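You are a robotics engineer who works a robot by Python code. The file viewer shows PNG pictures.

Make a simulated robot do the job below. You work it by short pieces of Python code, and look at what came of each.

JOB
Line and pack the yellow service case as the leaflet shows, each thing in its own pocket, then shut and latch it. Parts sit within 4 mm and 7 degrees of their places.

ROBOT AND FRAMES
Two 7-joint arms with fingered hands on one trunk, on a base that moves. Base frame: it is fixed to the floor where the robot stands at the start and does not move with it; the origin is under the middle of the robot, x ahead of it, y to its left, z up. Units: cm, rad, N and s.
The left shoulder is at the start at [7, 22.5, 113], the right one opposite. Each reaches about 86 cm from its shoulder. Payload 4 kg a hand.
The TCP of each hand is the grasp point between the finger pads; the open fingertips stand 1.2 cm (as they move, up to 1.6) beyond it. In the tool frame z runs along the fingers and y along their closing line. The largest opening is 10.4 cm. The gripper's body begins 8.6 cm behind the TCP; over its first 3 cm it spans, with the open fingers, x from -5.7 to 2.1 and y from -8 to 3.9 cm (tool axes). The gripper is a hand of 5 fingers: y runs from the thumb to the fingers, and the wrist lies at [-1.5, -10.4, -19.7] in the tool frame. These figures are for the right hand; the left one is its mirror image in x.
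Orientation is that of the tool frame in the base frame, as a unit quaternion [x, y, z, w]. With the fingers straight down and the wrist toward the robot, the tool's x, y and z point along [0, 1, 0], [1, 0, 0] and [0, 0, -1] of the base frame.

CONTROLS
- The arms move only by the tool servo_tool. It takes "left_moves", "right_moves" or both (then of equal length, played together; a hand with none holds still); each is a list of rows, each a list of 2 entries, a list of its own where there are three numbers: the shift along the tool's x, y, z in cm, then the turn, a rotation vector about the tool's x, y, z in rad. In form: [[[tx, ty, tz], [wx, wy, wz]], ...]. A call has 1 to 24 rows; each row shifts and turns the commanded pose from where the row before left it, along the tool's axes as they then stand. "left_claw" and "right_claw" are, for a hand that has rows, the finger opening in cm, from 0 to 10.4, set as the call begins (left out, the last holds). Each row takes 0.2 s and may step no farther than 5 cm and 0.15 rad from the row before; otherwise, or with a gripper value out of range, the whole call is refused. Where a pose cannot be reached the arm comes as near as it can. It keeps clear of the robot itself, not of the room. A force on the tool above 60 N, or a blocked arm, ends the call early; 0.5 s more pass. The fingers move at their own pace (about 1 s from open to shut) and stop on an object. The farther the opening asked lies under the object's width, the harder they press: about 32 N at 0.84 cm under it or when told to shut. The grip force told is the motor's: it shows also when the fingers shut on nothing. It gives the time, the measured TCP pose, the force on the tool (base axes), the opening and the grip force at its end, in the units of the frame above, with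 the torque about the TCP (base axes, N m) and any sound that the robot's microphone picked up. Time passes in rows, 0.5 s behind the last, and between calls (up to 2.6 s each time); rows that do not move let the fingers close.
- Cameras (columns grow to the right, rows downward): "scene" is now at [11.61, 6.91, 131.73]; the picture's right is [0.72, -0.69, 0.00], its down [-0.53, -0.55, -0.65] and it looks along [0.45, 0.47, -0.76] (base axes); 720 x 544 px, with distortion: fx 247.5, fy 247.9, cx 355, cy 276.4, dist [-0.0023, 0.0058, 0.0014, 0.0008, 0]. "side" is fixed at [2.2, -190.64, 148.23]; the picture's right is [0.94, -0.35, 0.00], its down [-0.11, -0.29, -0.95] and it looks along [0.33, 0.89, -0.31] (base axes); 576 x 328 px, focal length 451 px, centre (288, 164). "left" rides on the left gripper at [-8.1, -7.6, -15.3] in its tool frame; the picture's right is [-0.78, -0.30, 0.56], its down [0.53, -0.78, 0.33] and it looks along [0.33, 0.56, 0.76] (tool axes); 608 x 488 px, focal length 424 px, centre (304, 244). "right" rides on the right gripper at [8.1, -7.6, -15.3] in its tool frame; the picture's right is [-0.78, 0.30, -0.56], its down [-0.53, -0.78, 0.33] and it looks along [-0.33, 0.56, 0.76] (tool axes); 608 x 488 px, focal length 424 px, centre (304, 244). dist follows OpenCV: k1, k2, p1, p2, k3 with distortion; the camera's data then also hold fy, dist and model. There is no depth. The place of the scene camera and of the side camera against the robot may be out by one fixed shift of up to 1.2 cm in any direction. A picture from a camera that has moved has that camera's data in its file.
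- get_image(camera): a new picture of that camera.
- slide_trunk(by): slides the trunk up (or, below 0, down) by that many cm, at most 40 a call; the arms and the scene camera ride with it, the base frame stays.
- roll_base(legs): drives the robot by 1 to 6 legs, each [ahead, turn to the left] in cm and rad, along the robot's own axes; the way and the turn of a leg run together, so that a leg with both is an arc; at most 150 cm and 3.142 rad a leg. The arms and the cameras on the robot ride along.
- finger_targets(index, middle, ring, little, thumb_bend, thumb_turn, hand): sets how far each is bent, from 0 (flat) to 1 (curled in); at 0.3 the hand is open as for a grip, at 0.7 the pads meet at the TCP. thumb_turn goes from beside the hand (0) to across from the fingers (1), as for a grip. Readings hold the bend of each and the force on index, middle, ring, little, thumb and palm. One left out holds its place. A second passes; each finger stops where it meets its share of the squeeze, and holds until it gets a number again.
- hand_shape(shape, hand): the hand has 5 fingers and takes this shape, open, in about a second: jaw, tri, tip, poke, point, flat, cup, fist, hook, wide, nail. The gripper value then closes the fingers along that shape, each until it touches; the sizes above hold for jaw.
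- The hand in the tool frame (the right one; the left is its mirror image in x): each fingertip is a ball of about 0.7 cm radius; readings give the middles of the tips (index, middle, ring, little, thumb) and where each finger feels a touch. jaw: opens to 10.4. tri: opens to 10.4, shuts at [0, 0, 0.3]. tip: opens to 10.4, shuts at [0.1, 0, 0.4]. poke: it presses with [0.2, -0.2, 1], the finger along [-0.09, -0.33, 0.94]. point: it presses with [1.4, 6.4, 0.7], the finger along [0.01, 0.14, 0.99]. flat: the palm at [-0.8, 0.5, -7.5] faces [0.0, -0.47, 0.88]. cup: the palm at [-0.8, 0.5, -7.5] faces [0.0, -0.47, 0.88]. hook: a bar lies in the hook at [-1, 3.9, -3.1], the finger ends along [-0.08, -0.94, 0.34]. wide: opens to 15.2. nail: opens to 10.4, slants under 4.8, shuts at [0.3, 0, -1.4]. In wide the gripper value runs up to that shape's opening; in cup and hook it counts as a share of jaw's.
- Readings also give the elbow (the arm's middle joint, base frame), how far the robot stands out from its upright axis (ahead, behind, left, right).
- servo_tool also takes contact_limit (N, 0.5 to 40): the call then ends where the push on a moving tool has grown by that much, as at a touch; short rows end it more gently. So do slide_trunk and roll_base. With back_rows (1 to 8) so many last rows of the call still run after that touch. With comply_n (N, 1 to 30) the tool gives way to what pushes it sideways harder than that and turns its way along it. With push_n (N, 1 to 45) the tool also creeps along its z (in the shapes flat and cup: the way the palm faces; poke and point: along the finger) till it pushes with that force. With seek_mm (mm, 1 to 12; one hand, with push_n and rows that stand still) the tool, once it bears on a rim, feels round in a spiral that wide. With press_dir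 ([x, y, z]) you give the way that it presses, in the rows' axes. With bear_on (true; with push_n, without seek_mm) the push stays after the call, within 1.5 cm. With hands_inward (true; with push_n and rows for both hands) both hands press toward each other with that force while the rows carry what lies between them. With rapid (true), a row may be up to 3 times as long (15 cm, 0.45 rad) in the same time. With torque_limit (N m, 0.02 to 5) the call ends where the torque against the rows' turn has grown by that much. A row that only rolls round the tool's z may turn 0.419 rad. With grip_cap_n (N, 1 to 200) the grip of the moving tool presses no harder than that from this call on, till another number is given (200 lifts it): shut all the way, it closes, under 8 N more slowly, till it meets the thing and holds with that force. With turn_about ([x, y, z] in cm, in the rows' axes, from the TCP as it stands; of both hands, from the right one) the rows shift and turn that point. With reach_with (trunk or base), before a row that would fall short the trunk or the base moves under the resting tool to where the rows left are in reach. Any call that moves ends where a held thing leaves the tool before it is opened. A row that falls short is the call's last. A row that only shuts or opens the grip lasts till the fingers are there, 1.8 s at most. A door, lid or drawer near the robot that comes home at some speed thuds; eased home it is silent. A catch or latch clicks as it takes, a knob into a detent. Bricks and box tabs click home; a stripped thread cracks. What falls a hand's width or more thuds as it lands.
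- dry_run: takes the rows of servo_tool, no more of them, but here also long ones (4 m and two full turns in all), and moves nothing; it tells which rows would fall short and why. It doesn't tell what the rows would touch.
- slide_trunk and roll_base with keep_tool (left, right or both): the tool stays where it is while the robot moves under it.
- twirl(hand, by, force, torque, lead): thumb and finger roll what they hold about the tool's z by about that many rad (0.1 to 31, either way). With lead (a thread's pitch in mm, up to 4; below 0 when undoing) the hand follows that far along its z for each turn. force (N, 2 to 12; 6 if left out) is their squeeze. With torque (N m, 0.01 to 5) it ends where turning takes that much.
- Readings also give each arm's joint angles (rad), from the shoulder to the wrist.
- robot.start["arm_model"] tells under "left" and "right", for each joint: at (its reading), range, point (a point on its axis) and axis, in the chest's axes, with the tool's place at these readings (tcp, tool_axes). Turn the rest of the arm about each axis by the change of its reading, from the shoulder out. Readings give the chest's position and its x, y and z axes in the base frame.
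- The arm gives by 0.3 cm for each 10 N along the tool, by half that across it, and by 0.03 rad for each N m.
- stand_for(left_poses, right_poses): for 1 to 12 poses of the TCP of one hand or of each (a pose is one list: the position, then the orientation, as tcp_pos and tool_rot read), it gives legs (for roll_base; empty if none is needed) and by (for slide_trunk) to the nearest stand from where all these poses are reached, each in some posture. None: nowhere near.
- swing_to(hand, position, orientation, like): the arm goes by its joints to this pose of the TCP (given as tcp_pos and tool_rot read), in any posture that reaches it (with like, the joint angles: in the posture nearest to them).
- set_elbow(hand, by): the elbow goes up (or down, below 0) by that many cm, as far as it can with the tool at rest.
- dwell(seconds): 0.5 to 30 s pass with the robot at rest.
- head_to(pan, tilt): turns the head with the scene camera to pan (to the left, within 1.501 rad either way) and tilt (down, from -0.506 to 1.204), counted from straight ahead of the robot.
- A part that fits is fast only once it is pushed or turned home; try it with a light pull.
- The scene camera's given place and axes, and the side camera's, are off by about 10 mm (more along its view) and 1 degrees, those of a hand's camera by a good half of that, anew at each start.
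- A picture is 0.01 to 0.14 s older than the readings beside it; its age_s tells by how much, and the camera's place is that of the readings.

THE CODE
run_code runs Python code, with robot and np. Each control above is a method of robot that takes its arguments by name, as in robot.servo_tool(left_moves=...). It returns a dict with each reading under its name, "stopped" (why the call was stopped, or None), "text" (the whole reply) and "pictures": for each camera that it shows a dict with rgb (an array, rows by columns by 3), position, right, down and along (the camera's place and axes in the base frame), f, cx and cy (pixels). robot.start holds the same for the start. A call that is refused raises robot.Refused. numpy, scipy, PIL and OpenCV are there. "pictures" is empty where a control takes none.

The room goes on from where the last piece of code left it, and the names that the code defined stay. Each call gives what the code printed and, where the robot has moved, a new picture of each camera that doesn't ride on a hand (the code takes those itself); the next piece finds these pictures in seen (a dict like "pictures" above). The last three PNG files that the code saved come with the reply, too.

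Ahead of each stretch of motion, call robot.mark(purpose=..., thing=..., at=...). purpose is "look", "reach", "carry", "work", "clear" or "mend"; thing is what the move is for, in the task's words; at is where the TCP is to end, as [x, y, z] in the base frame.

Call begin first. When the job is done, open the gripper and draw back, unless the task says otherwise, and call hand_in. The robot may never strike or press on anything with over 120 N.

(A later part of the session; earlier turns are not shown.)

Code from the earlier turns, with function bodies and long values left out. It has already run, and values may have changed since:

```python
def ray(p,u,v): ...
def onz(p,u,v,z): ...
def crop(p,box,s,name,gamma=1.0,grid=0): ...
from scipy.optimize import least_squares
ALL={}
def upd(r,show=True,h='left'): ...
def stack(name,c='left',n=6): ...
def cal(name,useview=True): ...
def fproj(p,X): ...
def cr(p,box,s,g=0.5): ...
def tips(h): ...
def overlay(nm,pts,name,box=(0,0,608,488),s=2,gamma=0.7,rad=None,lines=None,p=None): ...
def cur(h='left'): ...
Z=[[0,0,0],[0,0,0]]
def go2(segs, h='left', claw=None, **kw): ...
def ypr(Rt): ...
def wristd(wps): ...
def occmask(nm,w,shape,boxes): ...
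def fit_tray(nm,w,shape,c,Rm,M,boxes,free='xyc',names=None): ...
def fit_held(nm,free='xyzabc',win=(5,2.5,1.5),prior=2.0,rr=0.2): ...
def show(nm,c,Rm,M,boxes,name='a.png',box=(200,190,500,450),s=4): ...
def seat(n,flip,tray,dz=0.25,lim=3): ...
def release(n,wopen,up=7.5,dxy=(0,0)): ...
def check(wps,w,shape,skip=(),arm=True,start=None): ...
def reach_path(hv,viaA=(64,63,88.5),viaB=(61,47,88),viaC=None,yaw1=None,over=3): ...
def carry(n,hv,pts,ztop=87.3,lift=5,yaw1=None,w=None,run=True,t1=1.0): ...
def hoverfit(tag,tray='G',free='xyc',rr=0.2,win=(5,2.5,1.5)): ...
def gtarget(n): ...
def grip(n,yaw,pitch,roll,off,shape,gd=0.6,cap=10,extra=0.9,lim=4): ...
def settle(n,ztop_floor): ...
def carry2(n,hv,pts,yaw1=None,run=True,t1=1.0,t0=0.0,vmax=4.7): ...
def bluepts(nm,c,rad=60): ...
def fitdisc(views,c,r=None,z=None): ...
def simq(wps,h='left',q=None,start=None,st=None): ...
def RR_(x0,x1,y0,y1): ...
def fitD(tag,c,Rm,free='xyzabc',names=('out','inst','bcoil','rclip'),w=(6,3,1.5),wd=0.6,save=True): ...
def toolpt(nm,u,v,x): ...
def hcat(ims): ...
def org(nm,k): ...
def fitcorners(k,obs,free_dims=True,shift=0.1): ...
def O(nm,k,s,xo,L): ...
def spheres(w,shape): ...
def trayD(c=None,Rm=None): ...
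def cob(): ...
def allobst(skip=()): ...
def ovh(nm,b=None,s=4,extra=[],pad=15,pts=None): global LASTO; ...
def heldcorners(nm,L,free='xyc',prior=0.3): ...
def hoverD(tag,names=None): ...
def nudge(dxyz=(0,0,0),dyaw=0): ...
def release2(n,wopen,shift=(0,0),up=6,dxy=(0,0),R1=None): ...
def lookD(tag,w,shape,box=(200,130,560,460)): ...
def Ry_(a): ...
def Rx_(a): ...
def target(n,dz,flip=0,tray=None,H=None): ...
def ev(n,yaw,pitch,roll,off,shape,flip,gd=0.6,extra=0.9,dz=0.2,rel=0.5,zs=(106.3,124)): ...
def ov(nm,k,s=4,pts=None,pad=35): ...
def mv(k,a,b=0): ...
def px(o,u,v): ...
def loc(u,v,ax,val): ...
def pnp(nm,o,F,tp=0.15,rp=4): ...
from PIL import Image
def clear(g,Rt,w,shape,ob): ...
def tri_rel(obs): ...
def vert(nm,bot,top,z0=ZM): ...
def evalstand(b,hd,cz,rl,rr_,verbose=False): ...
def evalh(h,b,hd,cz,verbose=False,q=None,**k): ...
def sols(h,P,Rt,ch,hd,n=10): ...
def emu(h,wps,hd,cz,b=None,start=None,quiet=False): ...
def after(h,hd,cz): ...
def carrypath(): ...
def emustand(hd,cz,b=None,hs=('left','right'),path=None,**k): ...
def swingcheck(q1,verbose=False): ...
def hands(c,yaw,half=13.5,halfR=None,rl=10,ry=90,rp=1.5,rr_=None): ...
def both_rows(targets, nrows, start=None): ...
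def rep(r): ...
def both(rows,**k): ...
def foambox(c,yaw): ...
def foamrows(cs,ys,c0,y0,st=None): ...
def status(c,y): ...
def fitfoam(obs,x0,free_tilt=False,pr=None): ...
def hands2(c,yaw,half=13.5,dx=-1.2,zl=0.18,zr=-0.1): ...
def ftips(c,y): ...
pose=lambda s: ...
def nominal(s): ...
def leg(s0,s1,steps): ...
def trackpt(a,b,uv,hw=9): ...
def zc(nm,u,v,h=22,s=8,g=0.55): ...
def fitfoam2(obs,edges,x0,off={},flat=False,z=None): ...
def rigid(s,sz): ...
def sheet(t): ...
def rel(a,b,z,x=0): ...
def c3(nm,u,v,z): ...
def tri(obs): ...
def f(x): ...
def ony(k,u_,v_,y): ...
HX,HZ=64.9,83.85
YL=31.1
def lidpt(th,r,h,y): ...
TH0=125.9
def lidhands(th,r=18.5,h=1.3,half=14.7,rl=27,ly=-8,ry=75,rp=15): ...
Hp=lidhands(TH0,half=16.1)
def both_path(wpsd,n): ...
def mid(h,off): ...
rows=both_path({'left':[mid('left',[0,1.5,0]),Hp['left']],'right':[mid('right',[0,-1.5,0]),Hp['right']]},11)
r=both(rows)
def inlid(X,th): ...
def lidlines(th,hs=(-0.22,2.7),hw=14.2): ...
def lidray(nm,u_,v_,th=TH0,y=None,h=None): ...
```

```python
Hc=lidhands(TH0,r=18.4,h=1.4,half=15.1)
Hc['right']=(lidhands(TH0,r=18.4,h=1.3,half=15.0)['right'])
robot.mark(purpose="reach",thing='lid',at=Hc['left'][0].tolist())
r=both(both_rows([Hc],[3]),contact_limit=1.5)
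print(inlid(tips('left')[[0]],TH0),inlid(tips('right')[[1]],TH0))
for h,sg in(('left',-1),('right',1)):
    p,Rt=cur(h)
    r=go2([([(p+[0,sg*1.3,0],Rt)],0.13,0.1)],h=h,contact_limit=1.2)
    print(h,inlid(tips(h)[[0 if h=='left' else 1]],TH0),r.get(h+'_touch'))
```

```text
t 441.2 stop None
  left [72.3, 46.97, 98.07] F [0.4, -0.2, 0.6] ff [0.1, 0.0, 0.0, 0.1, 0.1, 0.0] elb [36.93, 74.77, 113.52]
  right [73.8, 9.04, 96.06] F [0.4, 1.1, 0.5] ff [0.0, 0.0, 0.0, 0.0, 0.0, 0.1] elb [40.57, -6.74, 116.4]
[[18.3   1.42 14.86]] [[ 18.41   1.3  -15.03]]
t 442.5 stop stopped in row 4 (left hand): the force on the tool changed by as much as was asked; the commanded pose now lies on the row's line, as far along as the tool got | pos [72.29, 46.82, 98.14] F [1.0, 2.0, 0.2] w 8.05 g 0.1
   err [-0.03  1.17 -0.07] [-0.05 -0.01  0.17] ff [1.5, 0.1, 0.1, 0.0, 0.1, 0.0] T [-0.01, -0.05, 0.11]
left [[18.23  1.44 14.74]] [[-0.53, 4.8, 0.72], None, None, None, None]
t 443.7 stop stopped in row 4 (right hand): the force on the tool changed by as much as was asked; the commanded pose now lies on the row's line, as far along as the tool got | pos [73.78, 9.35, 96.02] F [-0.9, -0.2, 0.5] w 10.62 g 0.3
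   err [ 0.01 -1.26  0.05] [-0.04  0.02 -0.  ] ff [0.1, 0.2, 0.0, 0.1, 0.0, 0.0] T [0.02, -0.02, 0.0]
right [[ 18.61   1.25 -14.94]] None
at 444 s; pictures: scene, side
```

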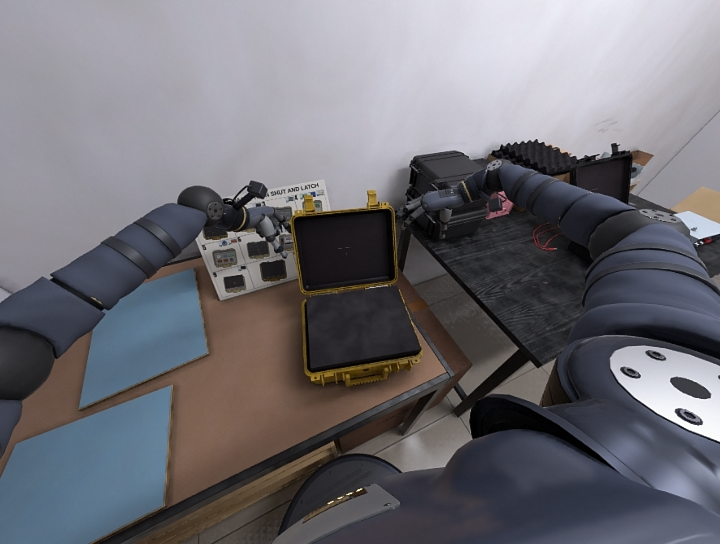

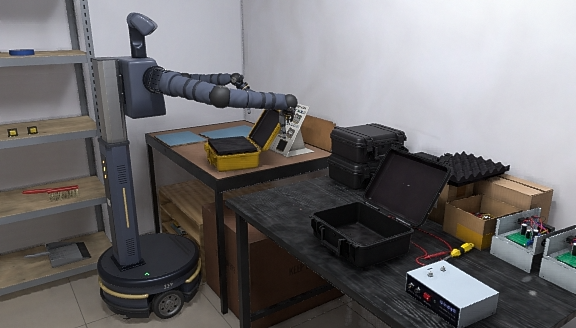

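```python
robot.mark(purpose="work",thing='lid',at=cur('left')[0].tolist())
r=rep(robot.servo_tool(left_moves=[Z]*7,right_moves=[Z]*7,push_n=7.5,hands_inward=True))
print(inlid(tips('left')[[0]],TH0),inlid(tips('right')[:3],TH0),r.get('left_touch'),r.get('right_touch'),r['right_fingertips'])
stack('119','left');stack('119','right')
overlay('119_left',tips('left')[[0]],'a.png',box=(200,0,500,330),s=3,gamma=0.7,rad=0.7,lines=lidlines(TH0))
overlay('119_right',tips('right')[:3],'b.png',box=(250,40,520,280),s=4,gamma=0.7,rad=0.7,lines=lidlines(TH0))
```

```text
t 445.6 stop None
  left [72.29, 46.55, 98.3] F [-1.1, 8.0, 1.5] ff [8.8, 0.0, 0.0, 0.0, 0.0, 0.0] elb [37.13, 74.74, 113.24]
  right [73.63, 9.47, 96.13] F [0.1, -8.2, 0.6] ff [0.0, 8.4, 0.1, 0.1, 0.0, 0.0] elb [40.35, -6.67, 116.82]
[[18.29  1.55 14.7 ]] [[ 16.42   0.1  -16.53]
 [ 18.44   1.46 -14.85]
 [ 20.     2.37 -15.71]] [[-0.28, 4.78, 0.66], None, None, None, None] [None, [-0.72, 8.17, 0.64], None, None, None] [[0.64, 5.26, 0.39], [-1.11, 7.64, 0.15], [-2.92, 7.46, -0.66], [-4.34, 5.68, -1.88], [-0.08, -6.82, -0.14]]
at 446 s; pictures: scene, side, a.png, b.png
```

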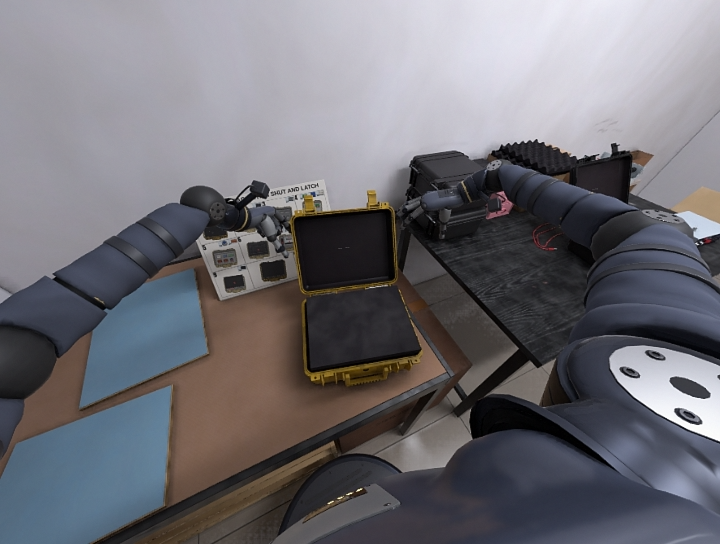

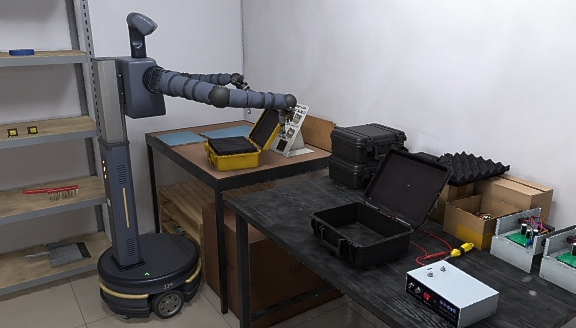

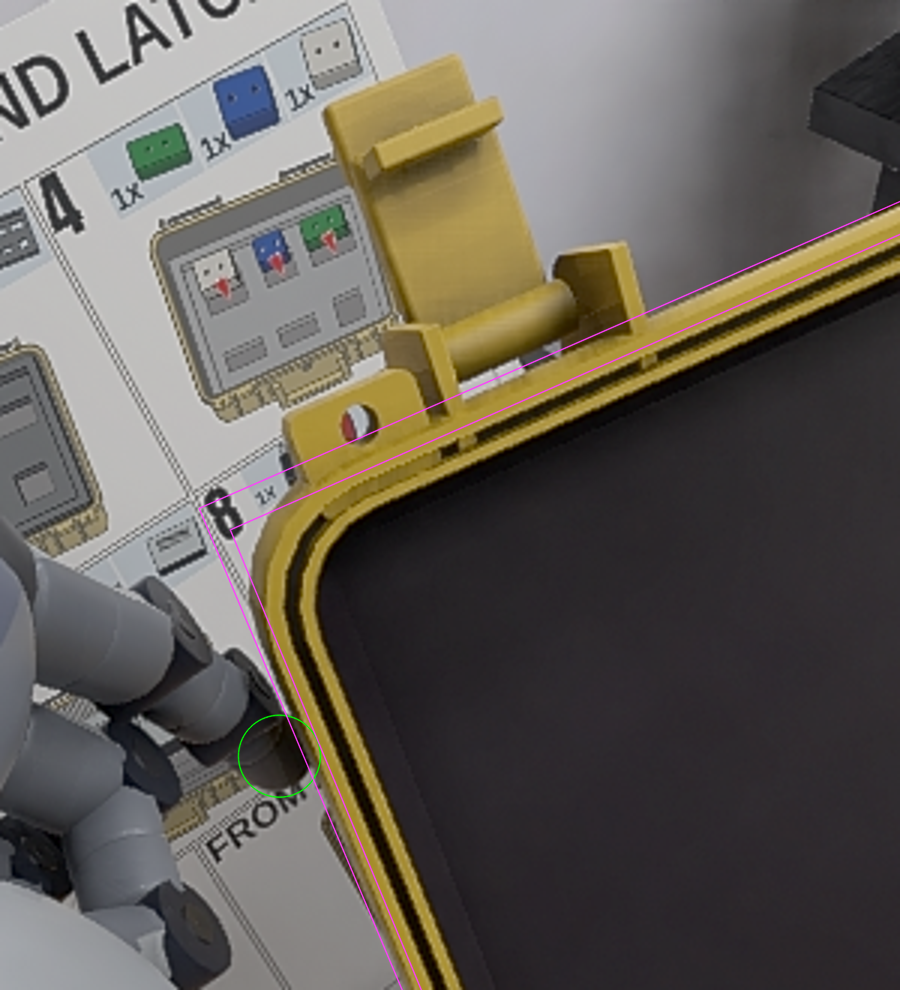

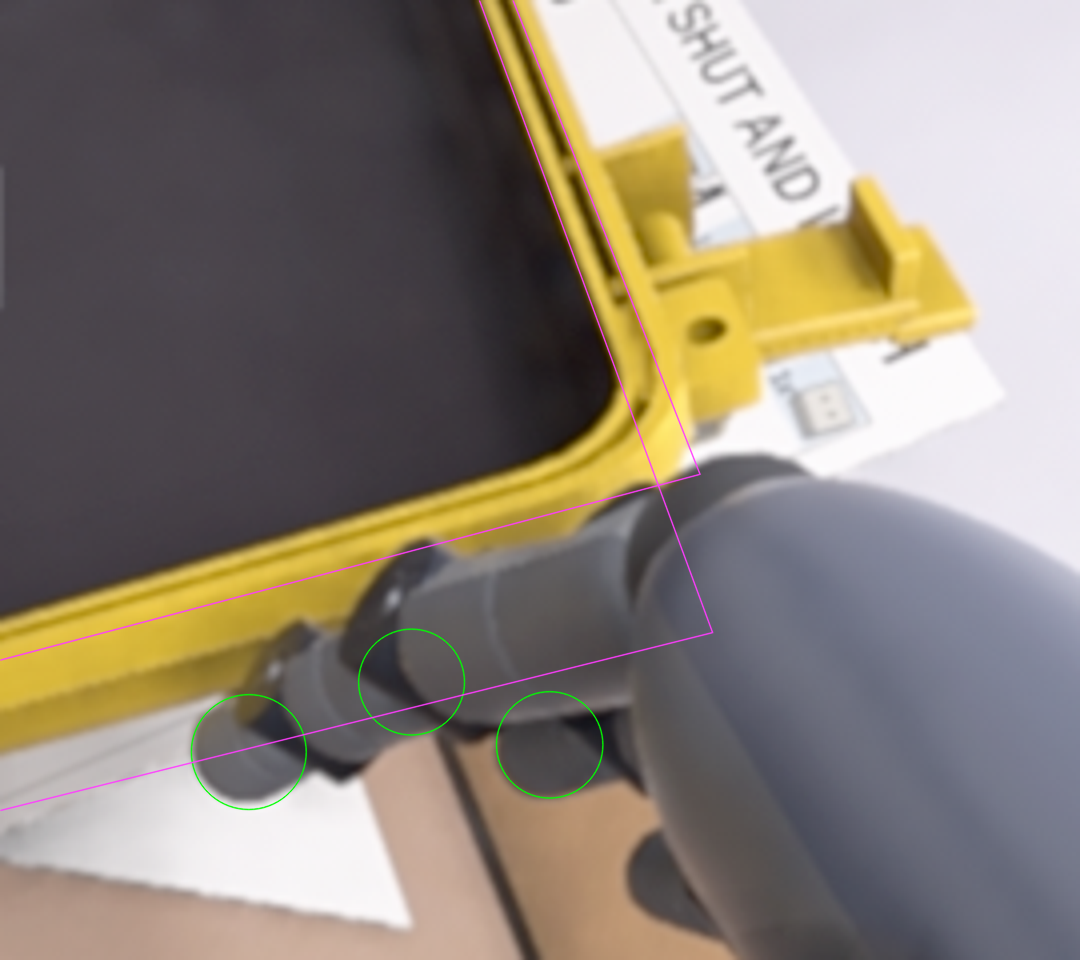

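```python
CT={'left':np.array([-0.4,4.78,0.66]),'right':np.array([-0.75,8.2,0.55])}
ST0={h:cur(h) for h in CT};LC={h:inlid(ST0[h][0]+ST0[h][1]@CT[h],TH0)[0] for h in CT};print(LC)
def lidpose(th,dy=0): return {h:(lidpt(th,LC[h][0],LC[h][1],YL+LC[h][2]+dy)-ST0[h][1]@CT[h],ST0[h][1]) for h in CT}
def lidleg(t0,t1,prof,dy=0):
    s=np.cumsum(prof)/np.sum(prof)
    return both_rows([lidpose(t0+(t1-t0)*k,dy*k) for k in s],[1]*len(s),start=lidpose(t0))
def lidstat(th):
    for h in CT:
        p,Rm=cur(h);F=np.array(r[h+'_contact_force']);a=np.radians(th)
        print(h,inlid(p+Rm@CT[h],th)[0]-LC[h],'F r,h,y',np.round([F@[-np.cos(a),0,np.sin(a)],F@[np.sin(a),0,np.cos(a)],F[1]],1),r.get(h+'_touch'))
    print([l for l in r['text'].split('\n') if 'sound' in l])
robot.mark(purpose="work",thing='lid',at=lidpose(0)['left'][0].tolist())
r=both(lidleg(TH0,88,[0.3,0.7]+[1.2]*8+[0.8,0.35]));lidstat(88)
stack('120','left');stack('120','right')
overlay('120_left',tips('left')[[0]],'a.png',box=(200,0,608,488),s=2,gamma=0.7,rad=0.7,lines=lidlines(88))
overlay('120_right',tips('right')[:3],'b.png',box=(150,0,520,400),s=3,gamma=0.7,rad=0.7,lines=lidlines(88))
```

```text
{'left': array([18.44,  1.57, 14.15]), 'right': array([ 18.15,   1.46, -14.13])}
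t 448.5 stop None
  left [61.21, 46.51, 102.6] F [-0.1, 8.9, 1.0] ff [9.6, 0.0, 0.0, 0.0, 0.0, 0.0] elb [32.9, 82.06, 114.74]
  right [62.7, 9.44, 100.36] F [0.2, -8.7, -0.3] ff [0.0, 7.7, 0.0, 0.0, 0.0, 0.0] elb [30.51, -12.63, 120.65]
left [ 0.01  0.11 -0.04] F r,h,y [ 1.  -0.1  8.9] [[-0.42, 4.93, 0.68], None, None, None, None]
right [-0.14  0.09 -0.06] F r,h,y [-0.3  0.2 -8.7] [None, [-0.54, 8.1, 0.71], None, None, None]
[]
at 448 s; pictures: scene, side, a.png, b.png
```

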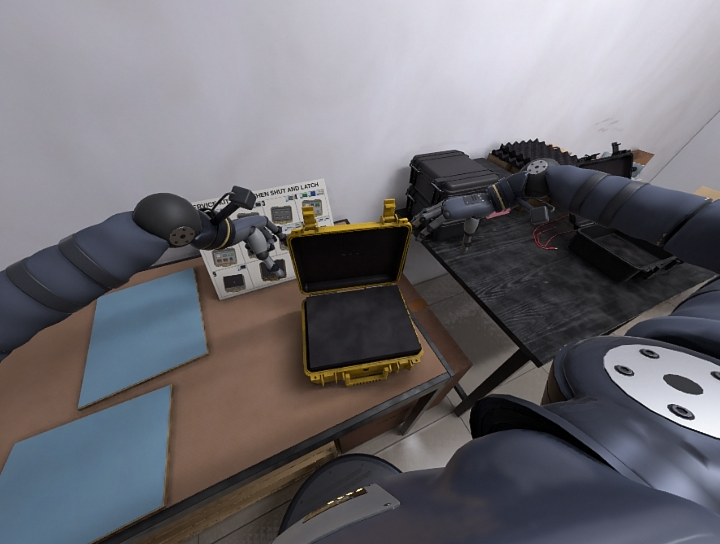

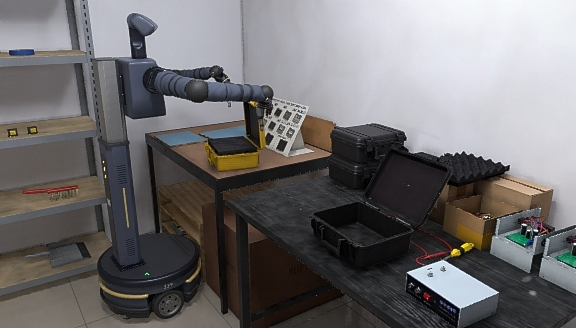

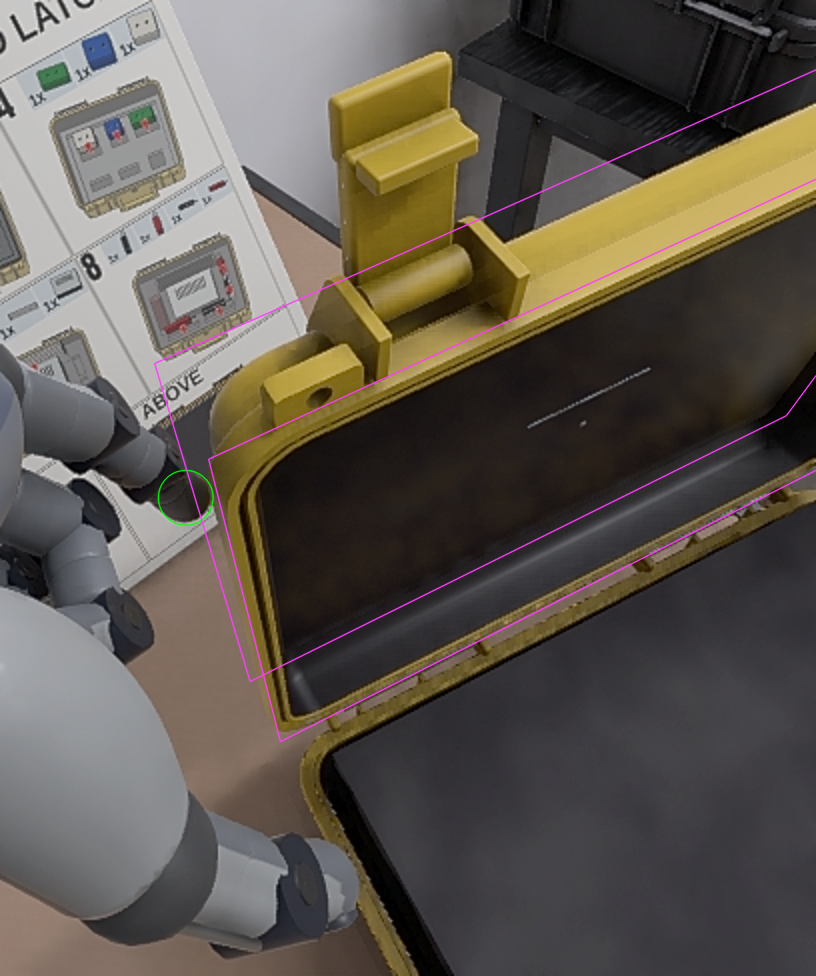

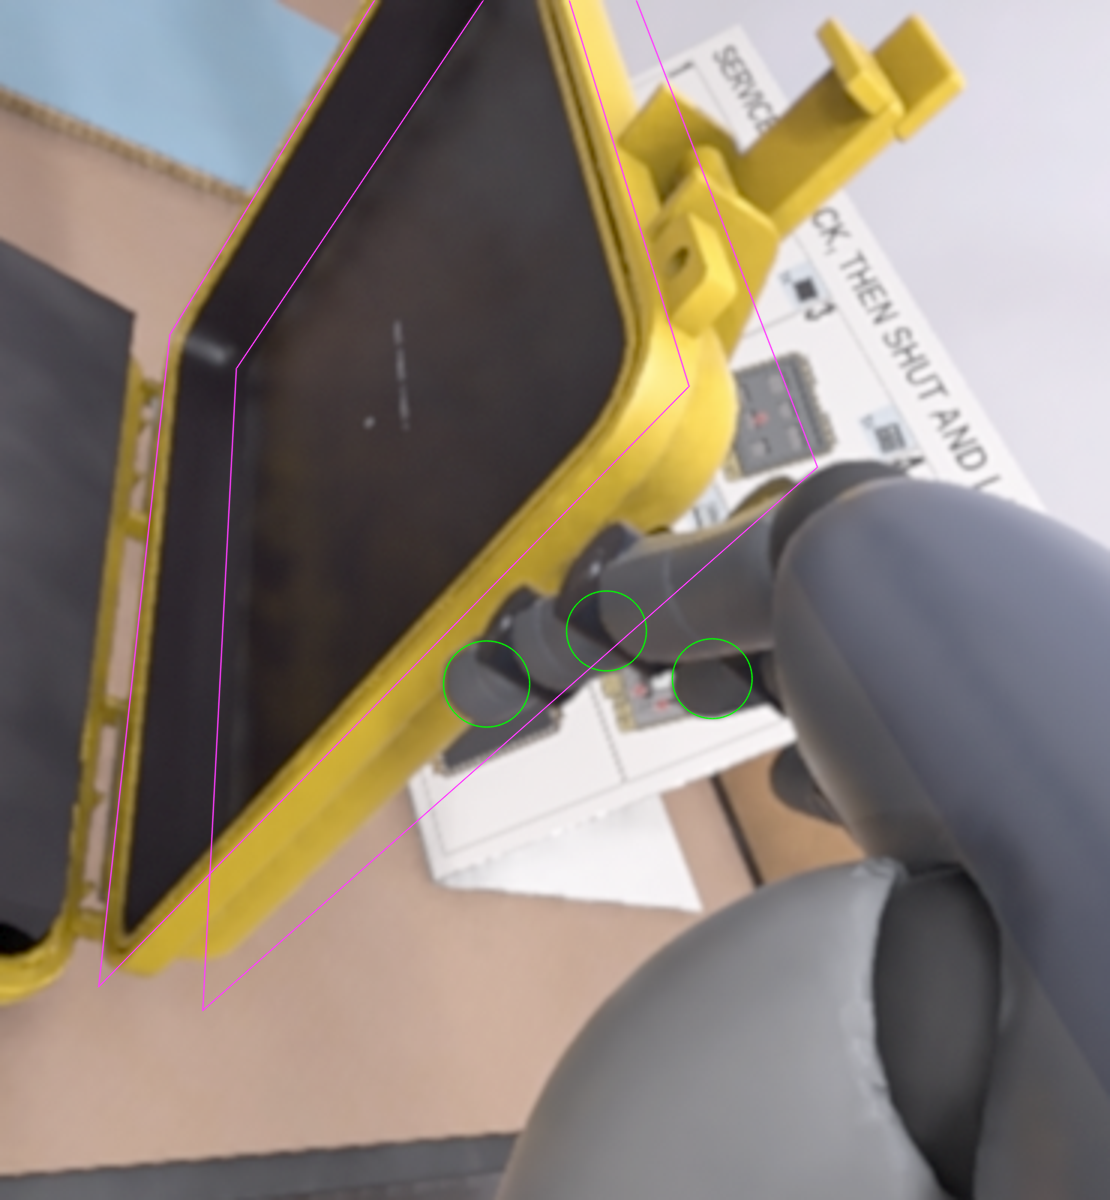

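```python
def lidangle(nm,u_,v_,sg,th0):
    s=least_squares(lambda x:np.r_[fproj(cal(nm),lidpt(x[0],23.25+x[1],-0.22,YL+sg*11.78+x[2]))[0]-[u_,v_],x[1]*8,x[2]*8],[th0,0,0]);return s.x.round(2)
print(lidangle('118_left',347.5,126.5,1,125),lidangle('118_right',424.7,105,-1,125))
print(lidangle('119_left',200+359/3,423/3,1,125),lidangle('119_right',250+707/4,40+330/4,-1,125))
print(lidangle('120_left',360,197.5,1,88),lidangle('120_right',376,87.3,-1,88))
print('top silhouette',lidray('120_right',150+330/3,855/3,th=86.5,y=-13.5),'rim outer',lidray('120_right',150+330/3,750/3,th=86.5,y=-14.15))
```

```text
[126.04  -0.14   0.07] [125.15  -0.07   0.01]
[125.74  -0.08   0.06] [125.63  -0.01   0.  ]
[87.36  0.01 -0.04] [87.55 -0.12 -0.04]
top silhouette [  7.84   2.58 -13.5 ] rim outer [ 12.04   0.16 -14.15]
at 448 s; pictures: none, as the robot has not moved
```

```python
r=both(lidleg(88,35,[0.3,0.8]+[1.4]*10+[0.9,0.4]));lidstat(35)
stack('121','left');stack('121','right')
overlay('121_left',tips('left')[[0]],'a.png',box=(200,100,608,488),s=2,gamma=0.7,rad=0.7,lines=lidlines(35))
overlay('121_right',tips('right')[:3],'b.png',box=(50,0,520,400),s=2,gamma=0.7,rad=0.7,lines=lidlines(35))
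```

```text
t 451.8 stop None
  left [45.97, 46.47, 96.21] F [-0.3, -0.4, 0.4] ff [0.0, 0.0, 0.0, 0.0, 0.0, 0.0] elb [25.94, 86.97, 109.39]
  right [47.98, 9.64, 93.78] F [-0.3, -0.1, -0.4] ff [0.1, 0.0, 0.0, 0.0, 0.0, 0.0] elb [19.52, -14.2, 124.37]
left [ 0.01 -0.02 -0.15] F r,h,y [ 0.5  0.2 -0.4] None
right [0.15 0.   0.13] F r,h,y [ 0.  -0.5 -0.1] None
[]
at 452 s; pictures: scene, side, a.png, b.png
```

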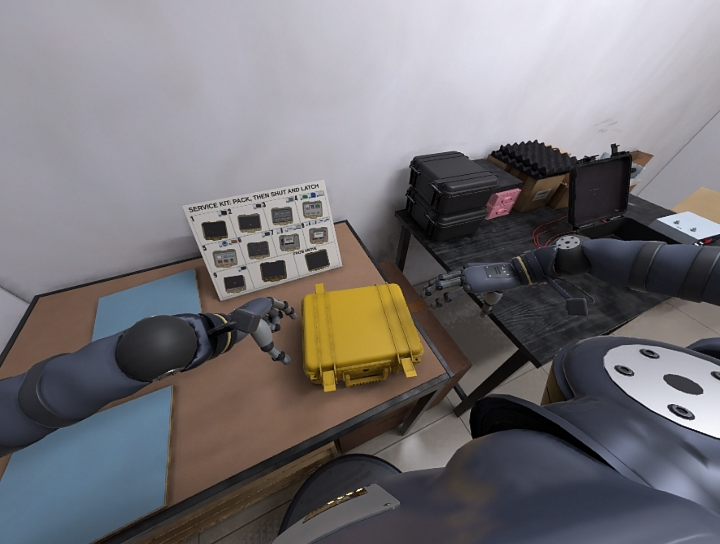

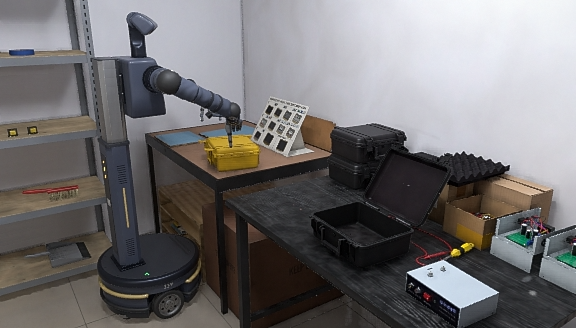

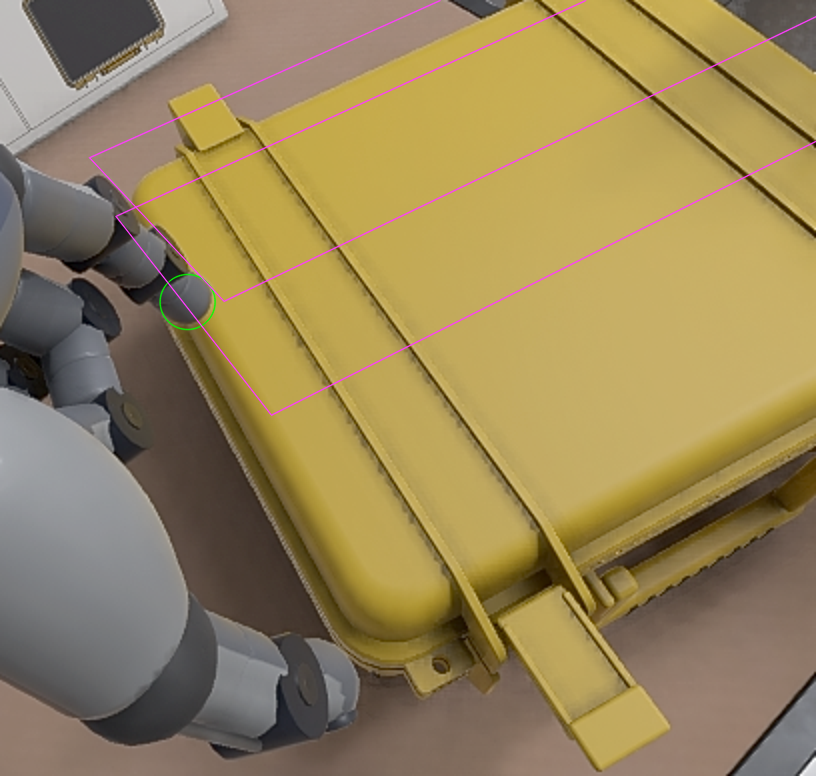

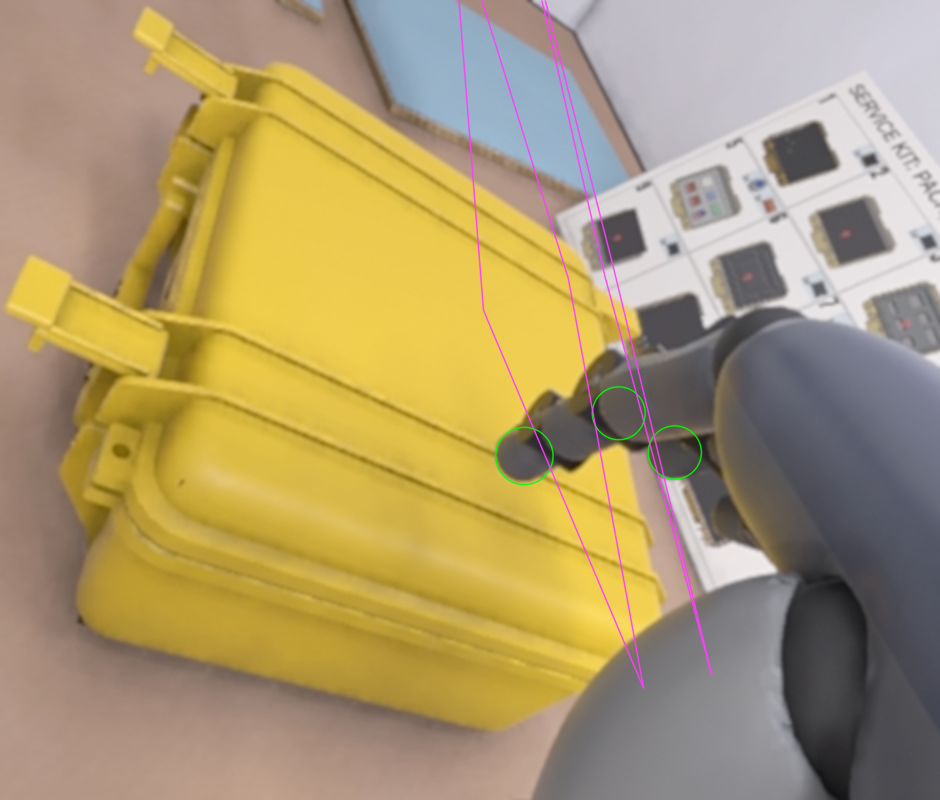

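```python
print(r['text'][-700:])
stack('121','scene');stack('121','side',10)
crop(ALL['121_right'],(45,110,245,330),6,'a.png',1.0,grid=10)
crop(ALL['121_left'],(350,340,608,488),5,'b.png',0.9,grid=10)
crop(ALL['121_scene'],(290,270,440,400),8,'c.png',0.9,grid=10)
```

```text
r forces: [0.1, 0.0, 0.0, 0.0, 0.0, 0.0]
right_fingertips: [[0.64, 5.26, 0.39], [-1.28, 7.92, -0.09], [-2.92, 7.46, -0.66], [-4.34, 5.68, -1.88], [-0.08, -6.82, -0.14]]
right_joint angles: [1.183, 1.944, -1.674, 2.046, 2.573, -0.785, -1.611]
right_elbow: [19.52, -14.2, 124.37]
left joints allow a turn about the tool's z of: [0.698, -1.745]
right joints allow a turn about the tool's z of: [1.222, -2.618]
trunk travel left (down, up): [-70.3, 23.7]
robot x, y, heading: [6.9, 38.08, 0.28]
stands out: [46.1, 27.0, 48.4, 60.2]
chest position: [7.01, 38.37, 120.89]
chest axes: [[0.9615, 0.2748, 0.0001], [-0.2748, 0.9615, 0.0001], [-0.0001, -0.0002, 1.0]]
head pan, tilt: [-0.452, 0.848]
heard: thud
at 452 s; pictures: a.png, b.png, c.png
```

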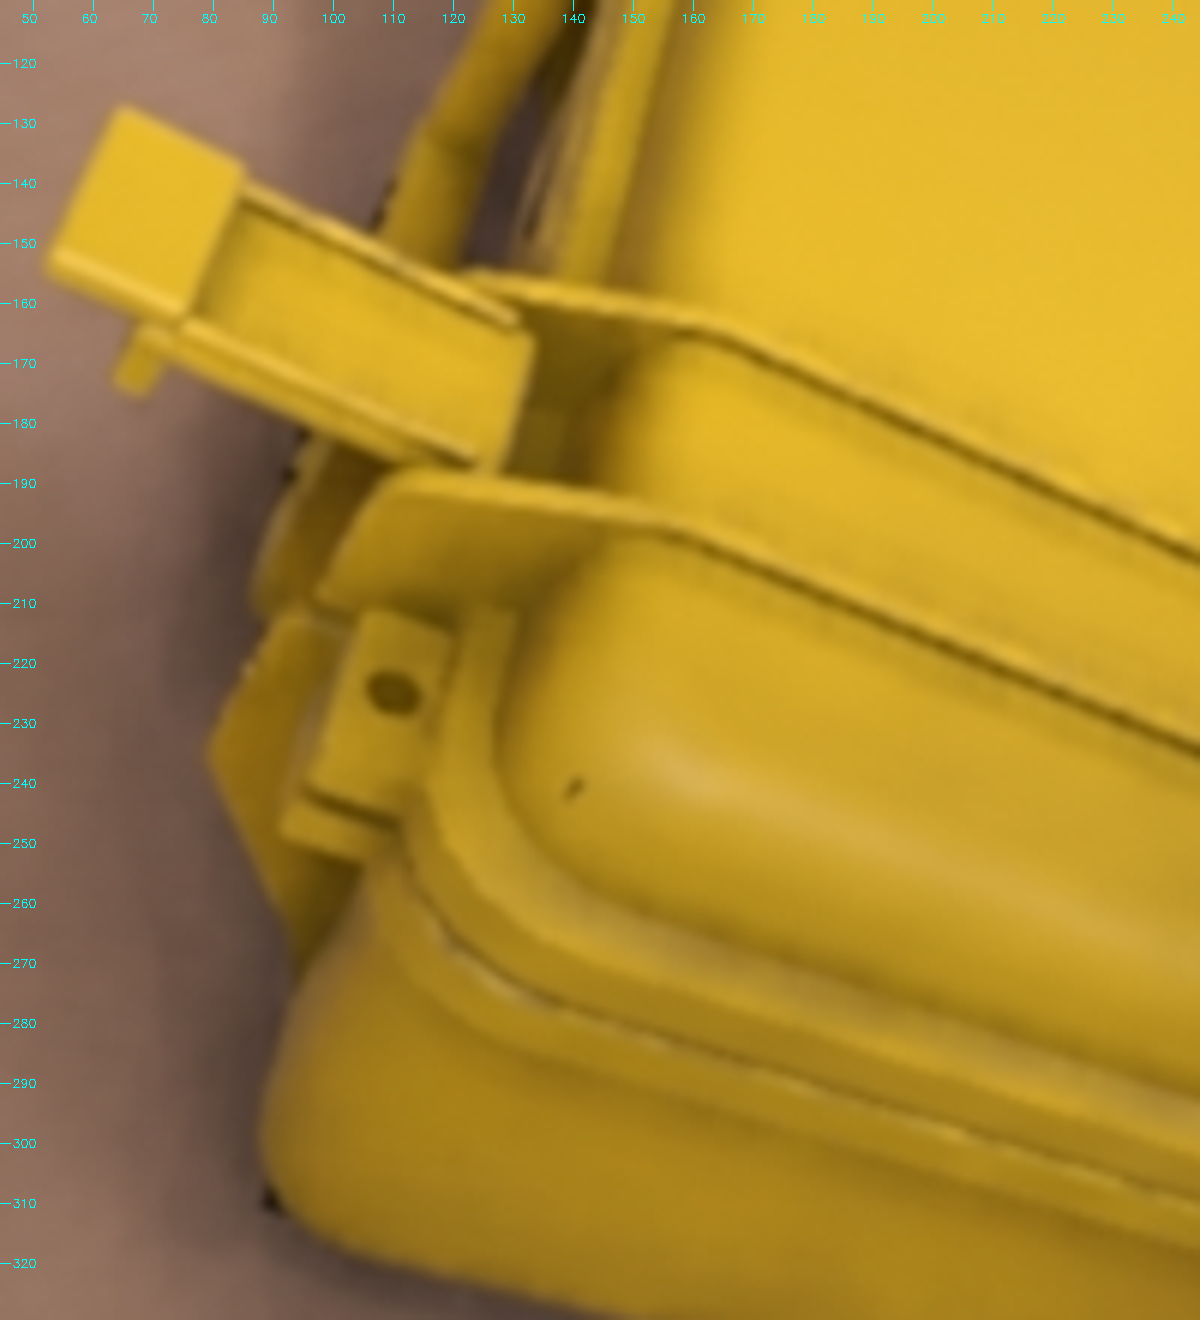

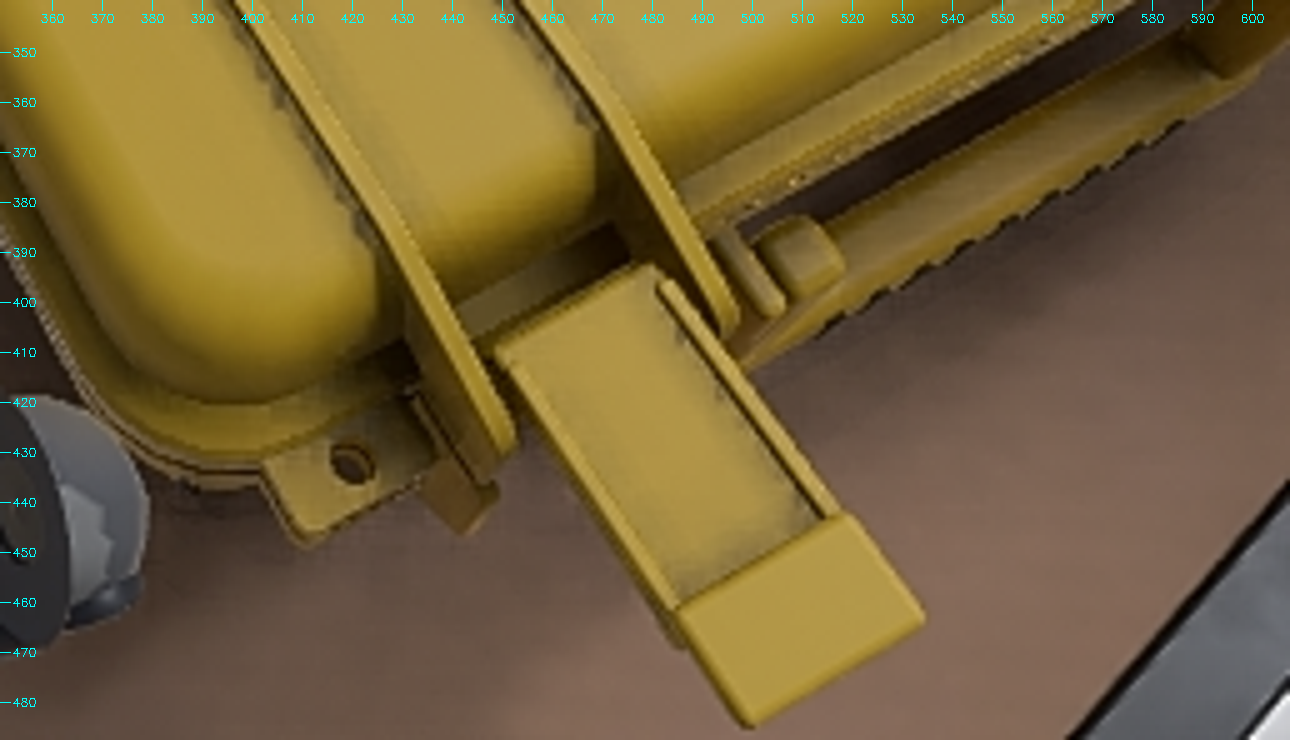

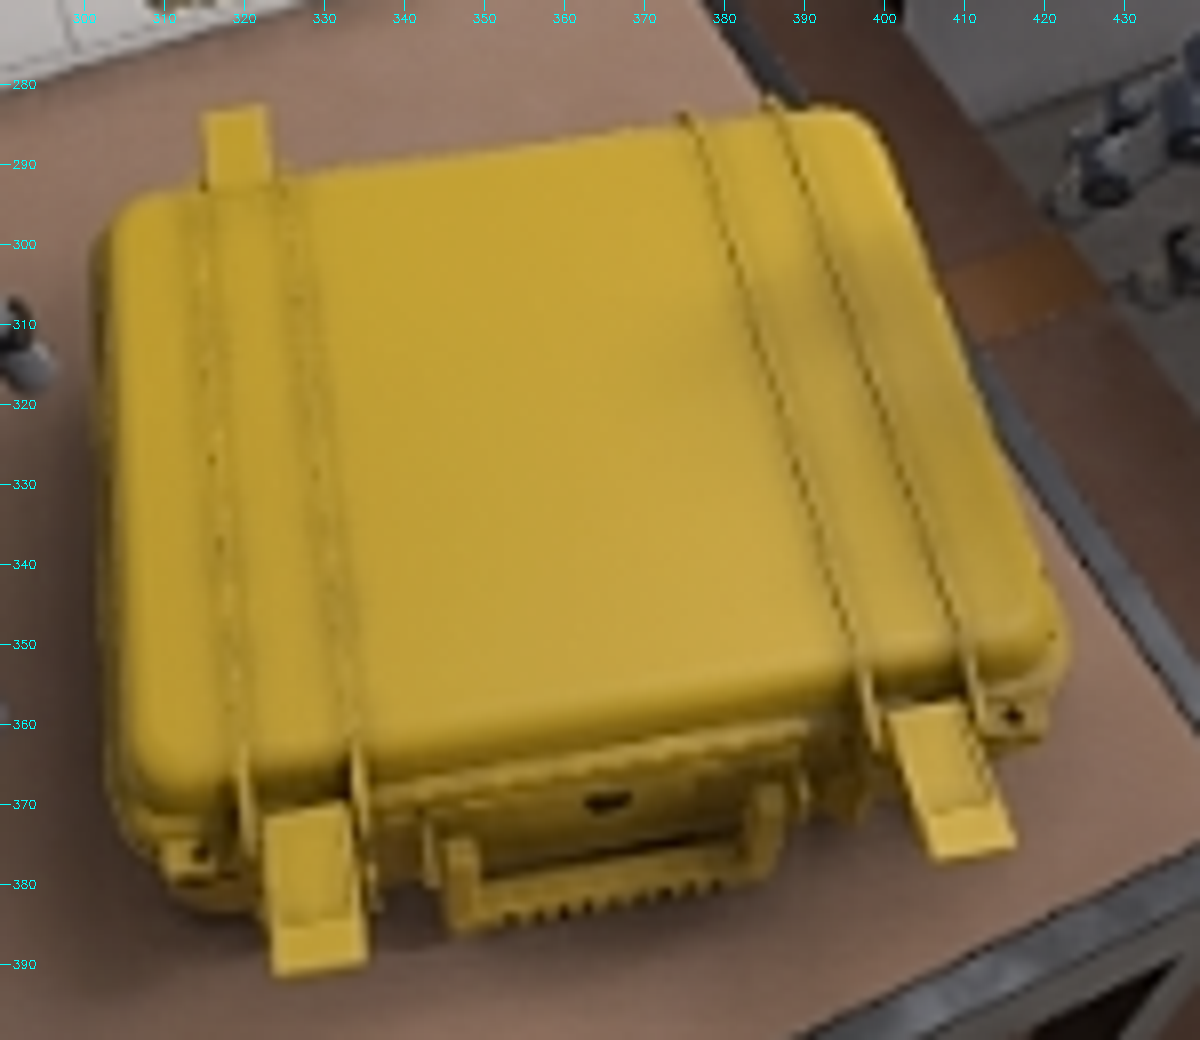

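```python
def w2(nm,u_,v_,z): return onz(cal(nm),u_,v_,z).round(2)
stack('121','scene')
for t in('118','121'): print(t,cal(t+'_scene')['position'])
Image.fromarray(np.vstack([cr(ALL[t+'_scene'],(295,345,430,395),9,0.8) for t in('118','121')])).save('a.png')
# base features in the right camera now vs before
print('foot now',w2('121_right',89.5,310,75.5),'foot before',w2('117_right',153,201,75.5),w2('116_right',161.7,186,75.5))
print('lid hole top',tri([('121_right',110,225),('121_scene',416,359)]),tri([('121_left',420,432.3),('121_scene',314.5,376)]))
print('L tip',tri([('121_left',499.5,484.5),('121_scene',323.7,391.2),('121_right',100.5,4.5)]),tri([('121_left',534,463),('121_scene',335.2,389.8),('121_right',117.5,18)]))
print('R tip',tri([('121_right',53,151.5),('121_scene',416.3,375.2)]),tri([('121_right',65,127.3),('121_scene',406.2,376.3)]))
for z in(85.9,86.2): print(z,'L',[w2('121_left',*uv,z) for uv in((499.5,484.5),(534,463),(485.5,461),(519,442),(450,410),(479,393))],'R',[w2('121_right',*uv,z) for uv in((53,151.5),(65,127.3),(76,161),(85.5,137),(127,187),(133,165))])
crop(ALL['121_side'],(195,120,275,180),14,'b.png',0.9,grid=10)
crop(ALL['121_right'],(60,250,380,380),4,'c.png',1.0,grid=10)
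```

```text
118 [ 19.76  38.34 139.79]
121 [ 19.73  38.32 139.98]
foot now [43.34 18.24 75.5 ] foot before [43.45 18.19 75.5 ] [43.53 18.42 75.5 ]
lid hole top (array([41.65, 19.49, 84.08]), [[-0.3, -0.0], [-0.0, -0.1]]) (array([41.63, 43.06, 84.34]), [[-0.7, 2.4], [0.5, -0.6]])
L tip (array([36.94, 40.99, 85.64]), [[3.7, 11.7], [2.0, 2.8], [14.1, 4.8]]) (array([37.4 , 38.83, 86.22]), [[-0.5, 3.7], [0.5, -0.9], [-0.3, -0.0]])
R tip (array([37.33, 21.37, 86.24]), [[-0.4, -0.0], [-0.1, -0.1]]) (array([37.4 , 23.61, 86.33]), [[0.4, 0.0], [0.0, 0.1]])
85.9 L [array([37.47, 40.88, 85.9 ]), array([37.52, 38.58, 85.9 ]), array([38.72, 40.81, 85.9 ]), array([38.7 , 38.58, 85.9 ]), array([41.82, 40.93, 85.9 ]), array([41.86, 38.84, 85.9 ])] R [array([37.34, 21.72, 85.9 ]), array([37.36, 24.08, 85.9 ]), array([38.59, 21.73, 85.9 ]), array([38.57, 24.04, 85.9 ]), array([41.7 , 21.35, 85.9 ]), array([41.69, 23.44, 85.9 ])]
86.2 L [array([37.49, 40.95, 86.2 ]), array([37.53, 38.68, 86.2 ]), array([38.72, 40.89, 86.2 ]), array([38.7 , 38.68, 86.2 ]), array([41.79, 41.  , 86.2 ]), array([41.83, 38.94, 86.2 ])] R [array([37.35, 21.42, 86.2 ]), array([37.37, 23.74, 86.2 ]), array([38.59, 21.43, 86.2 ]), array([38.57, 23.7 , 86.2 ]), array([41.65, 21.05, 86.2 ]), array([41.64, 23.12, 86.2 ])]
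at 452 s; pictures: a.png, b.png, c.png
```

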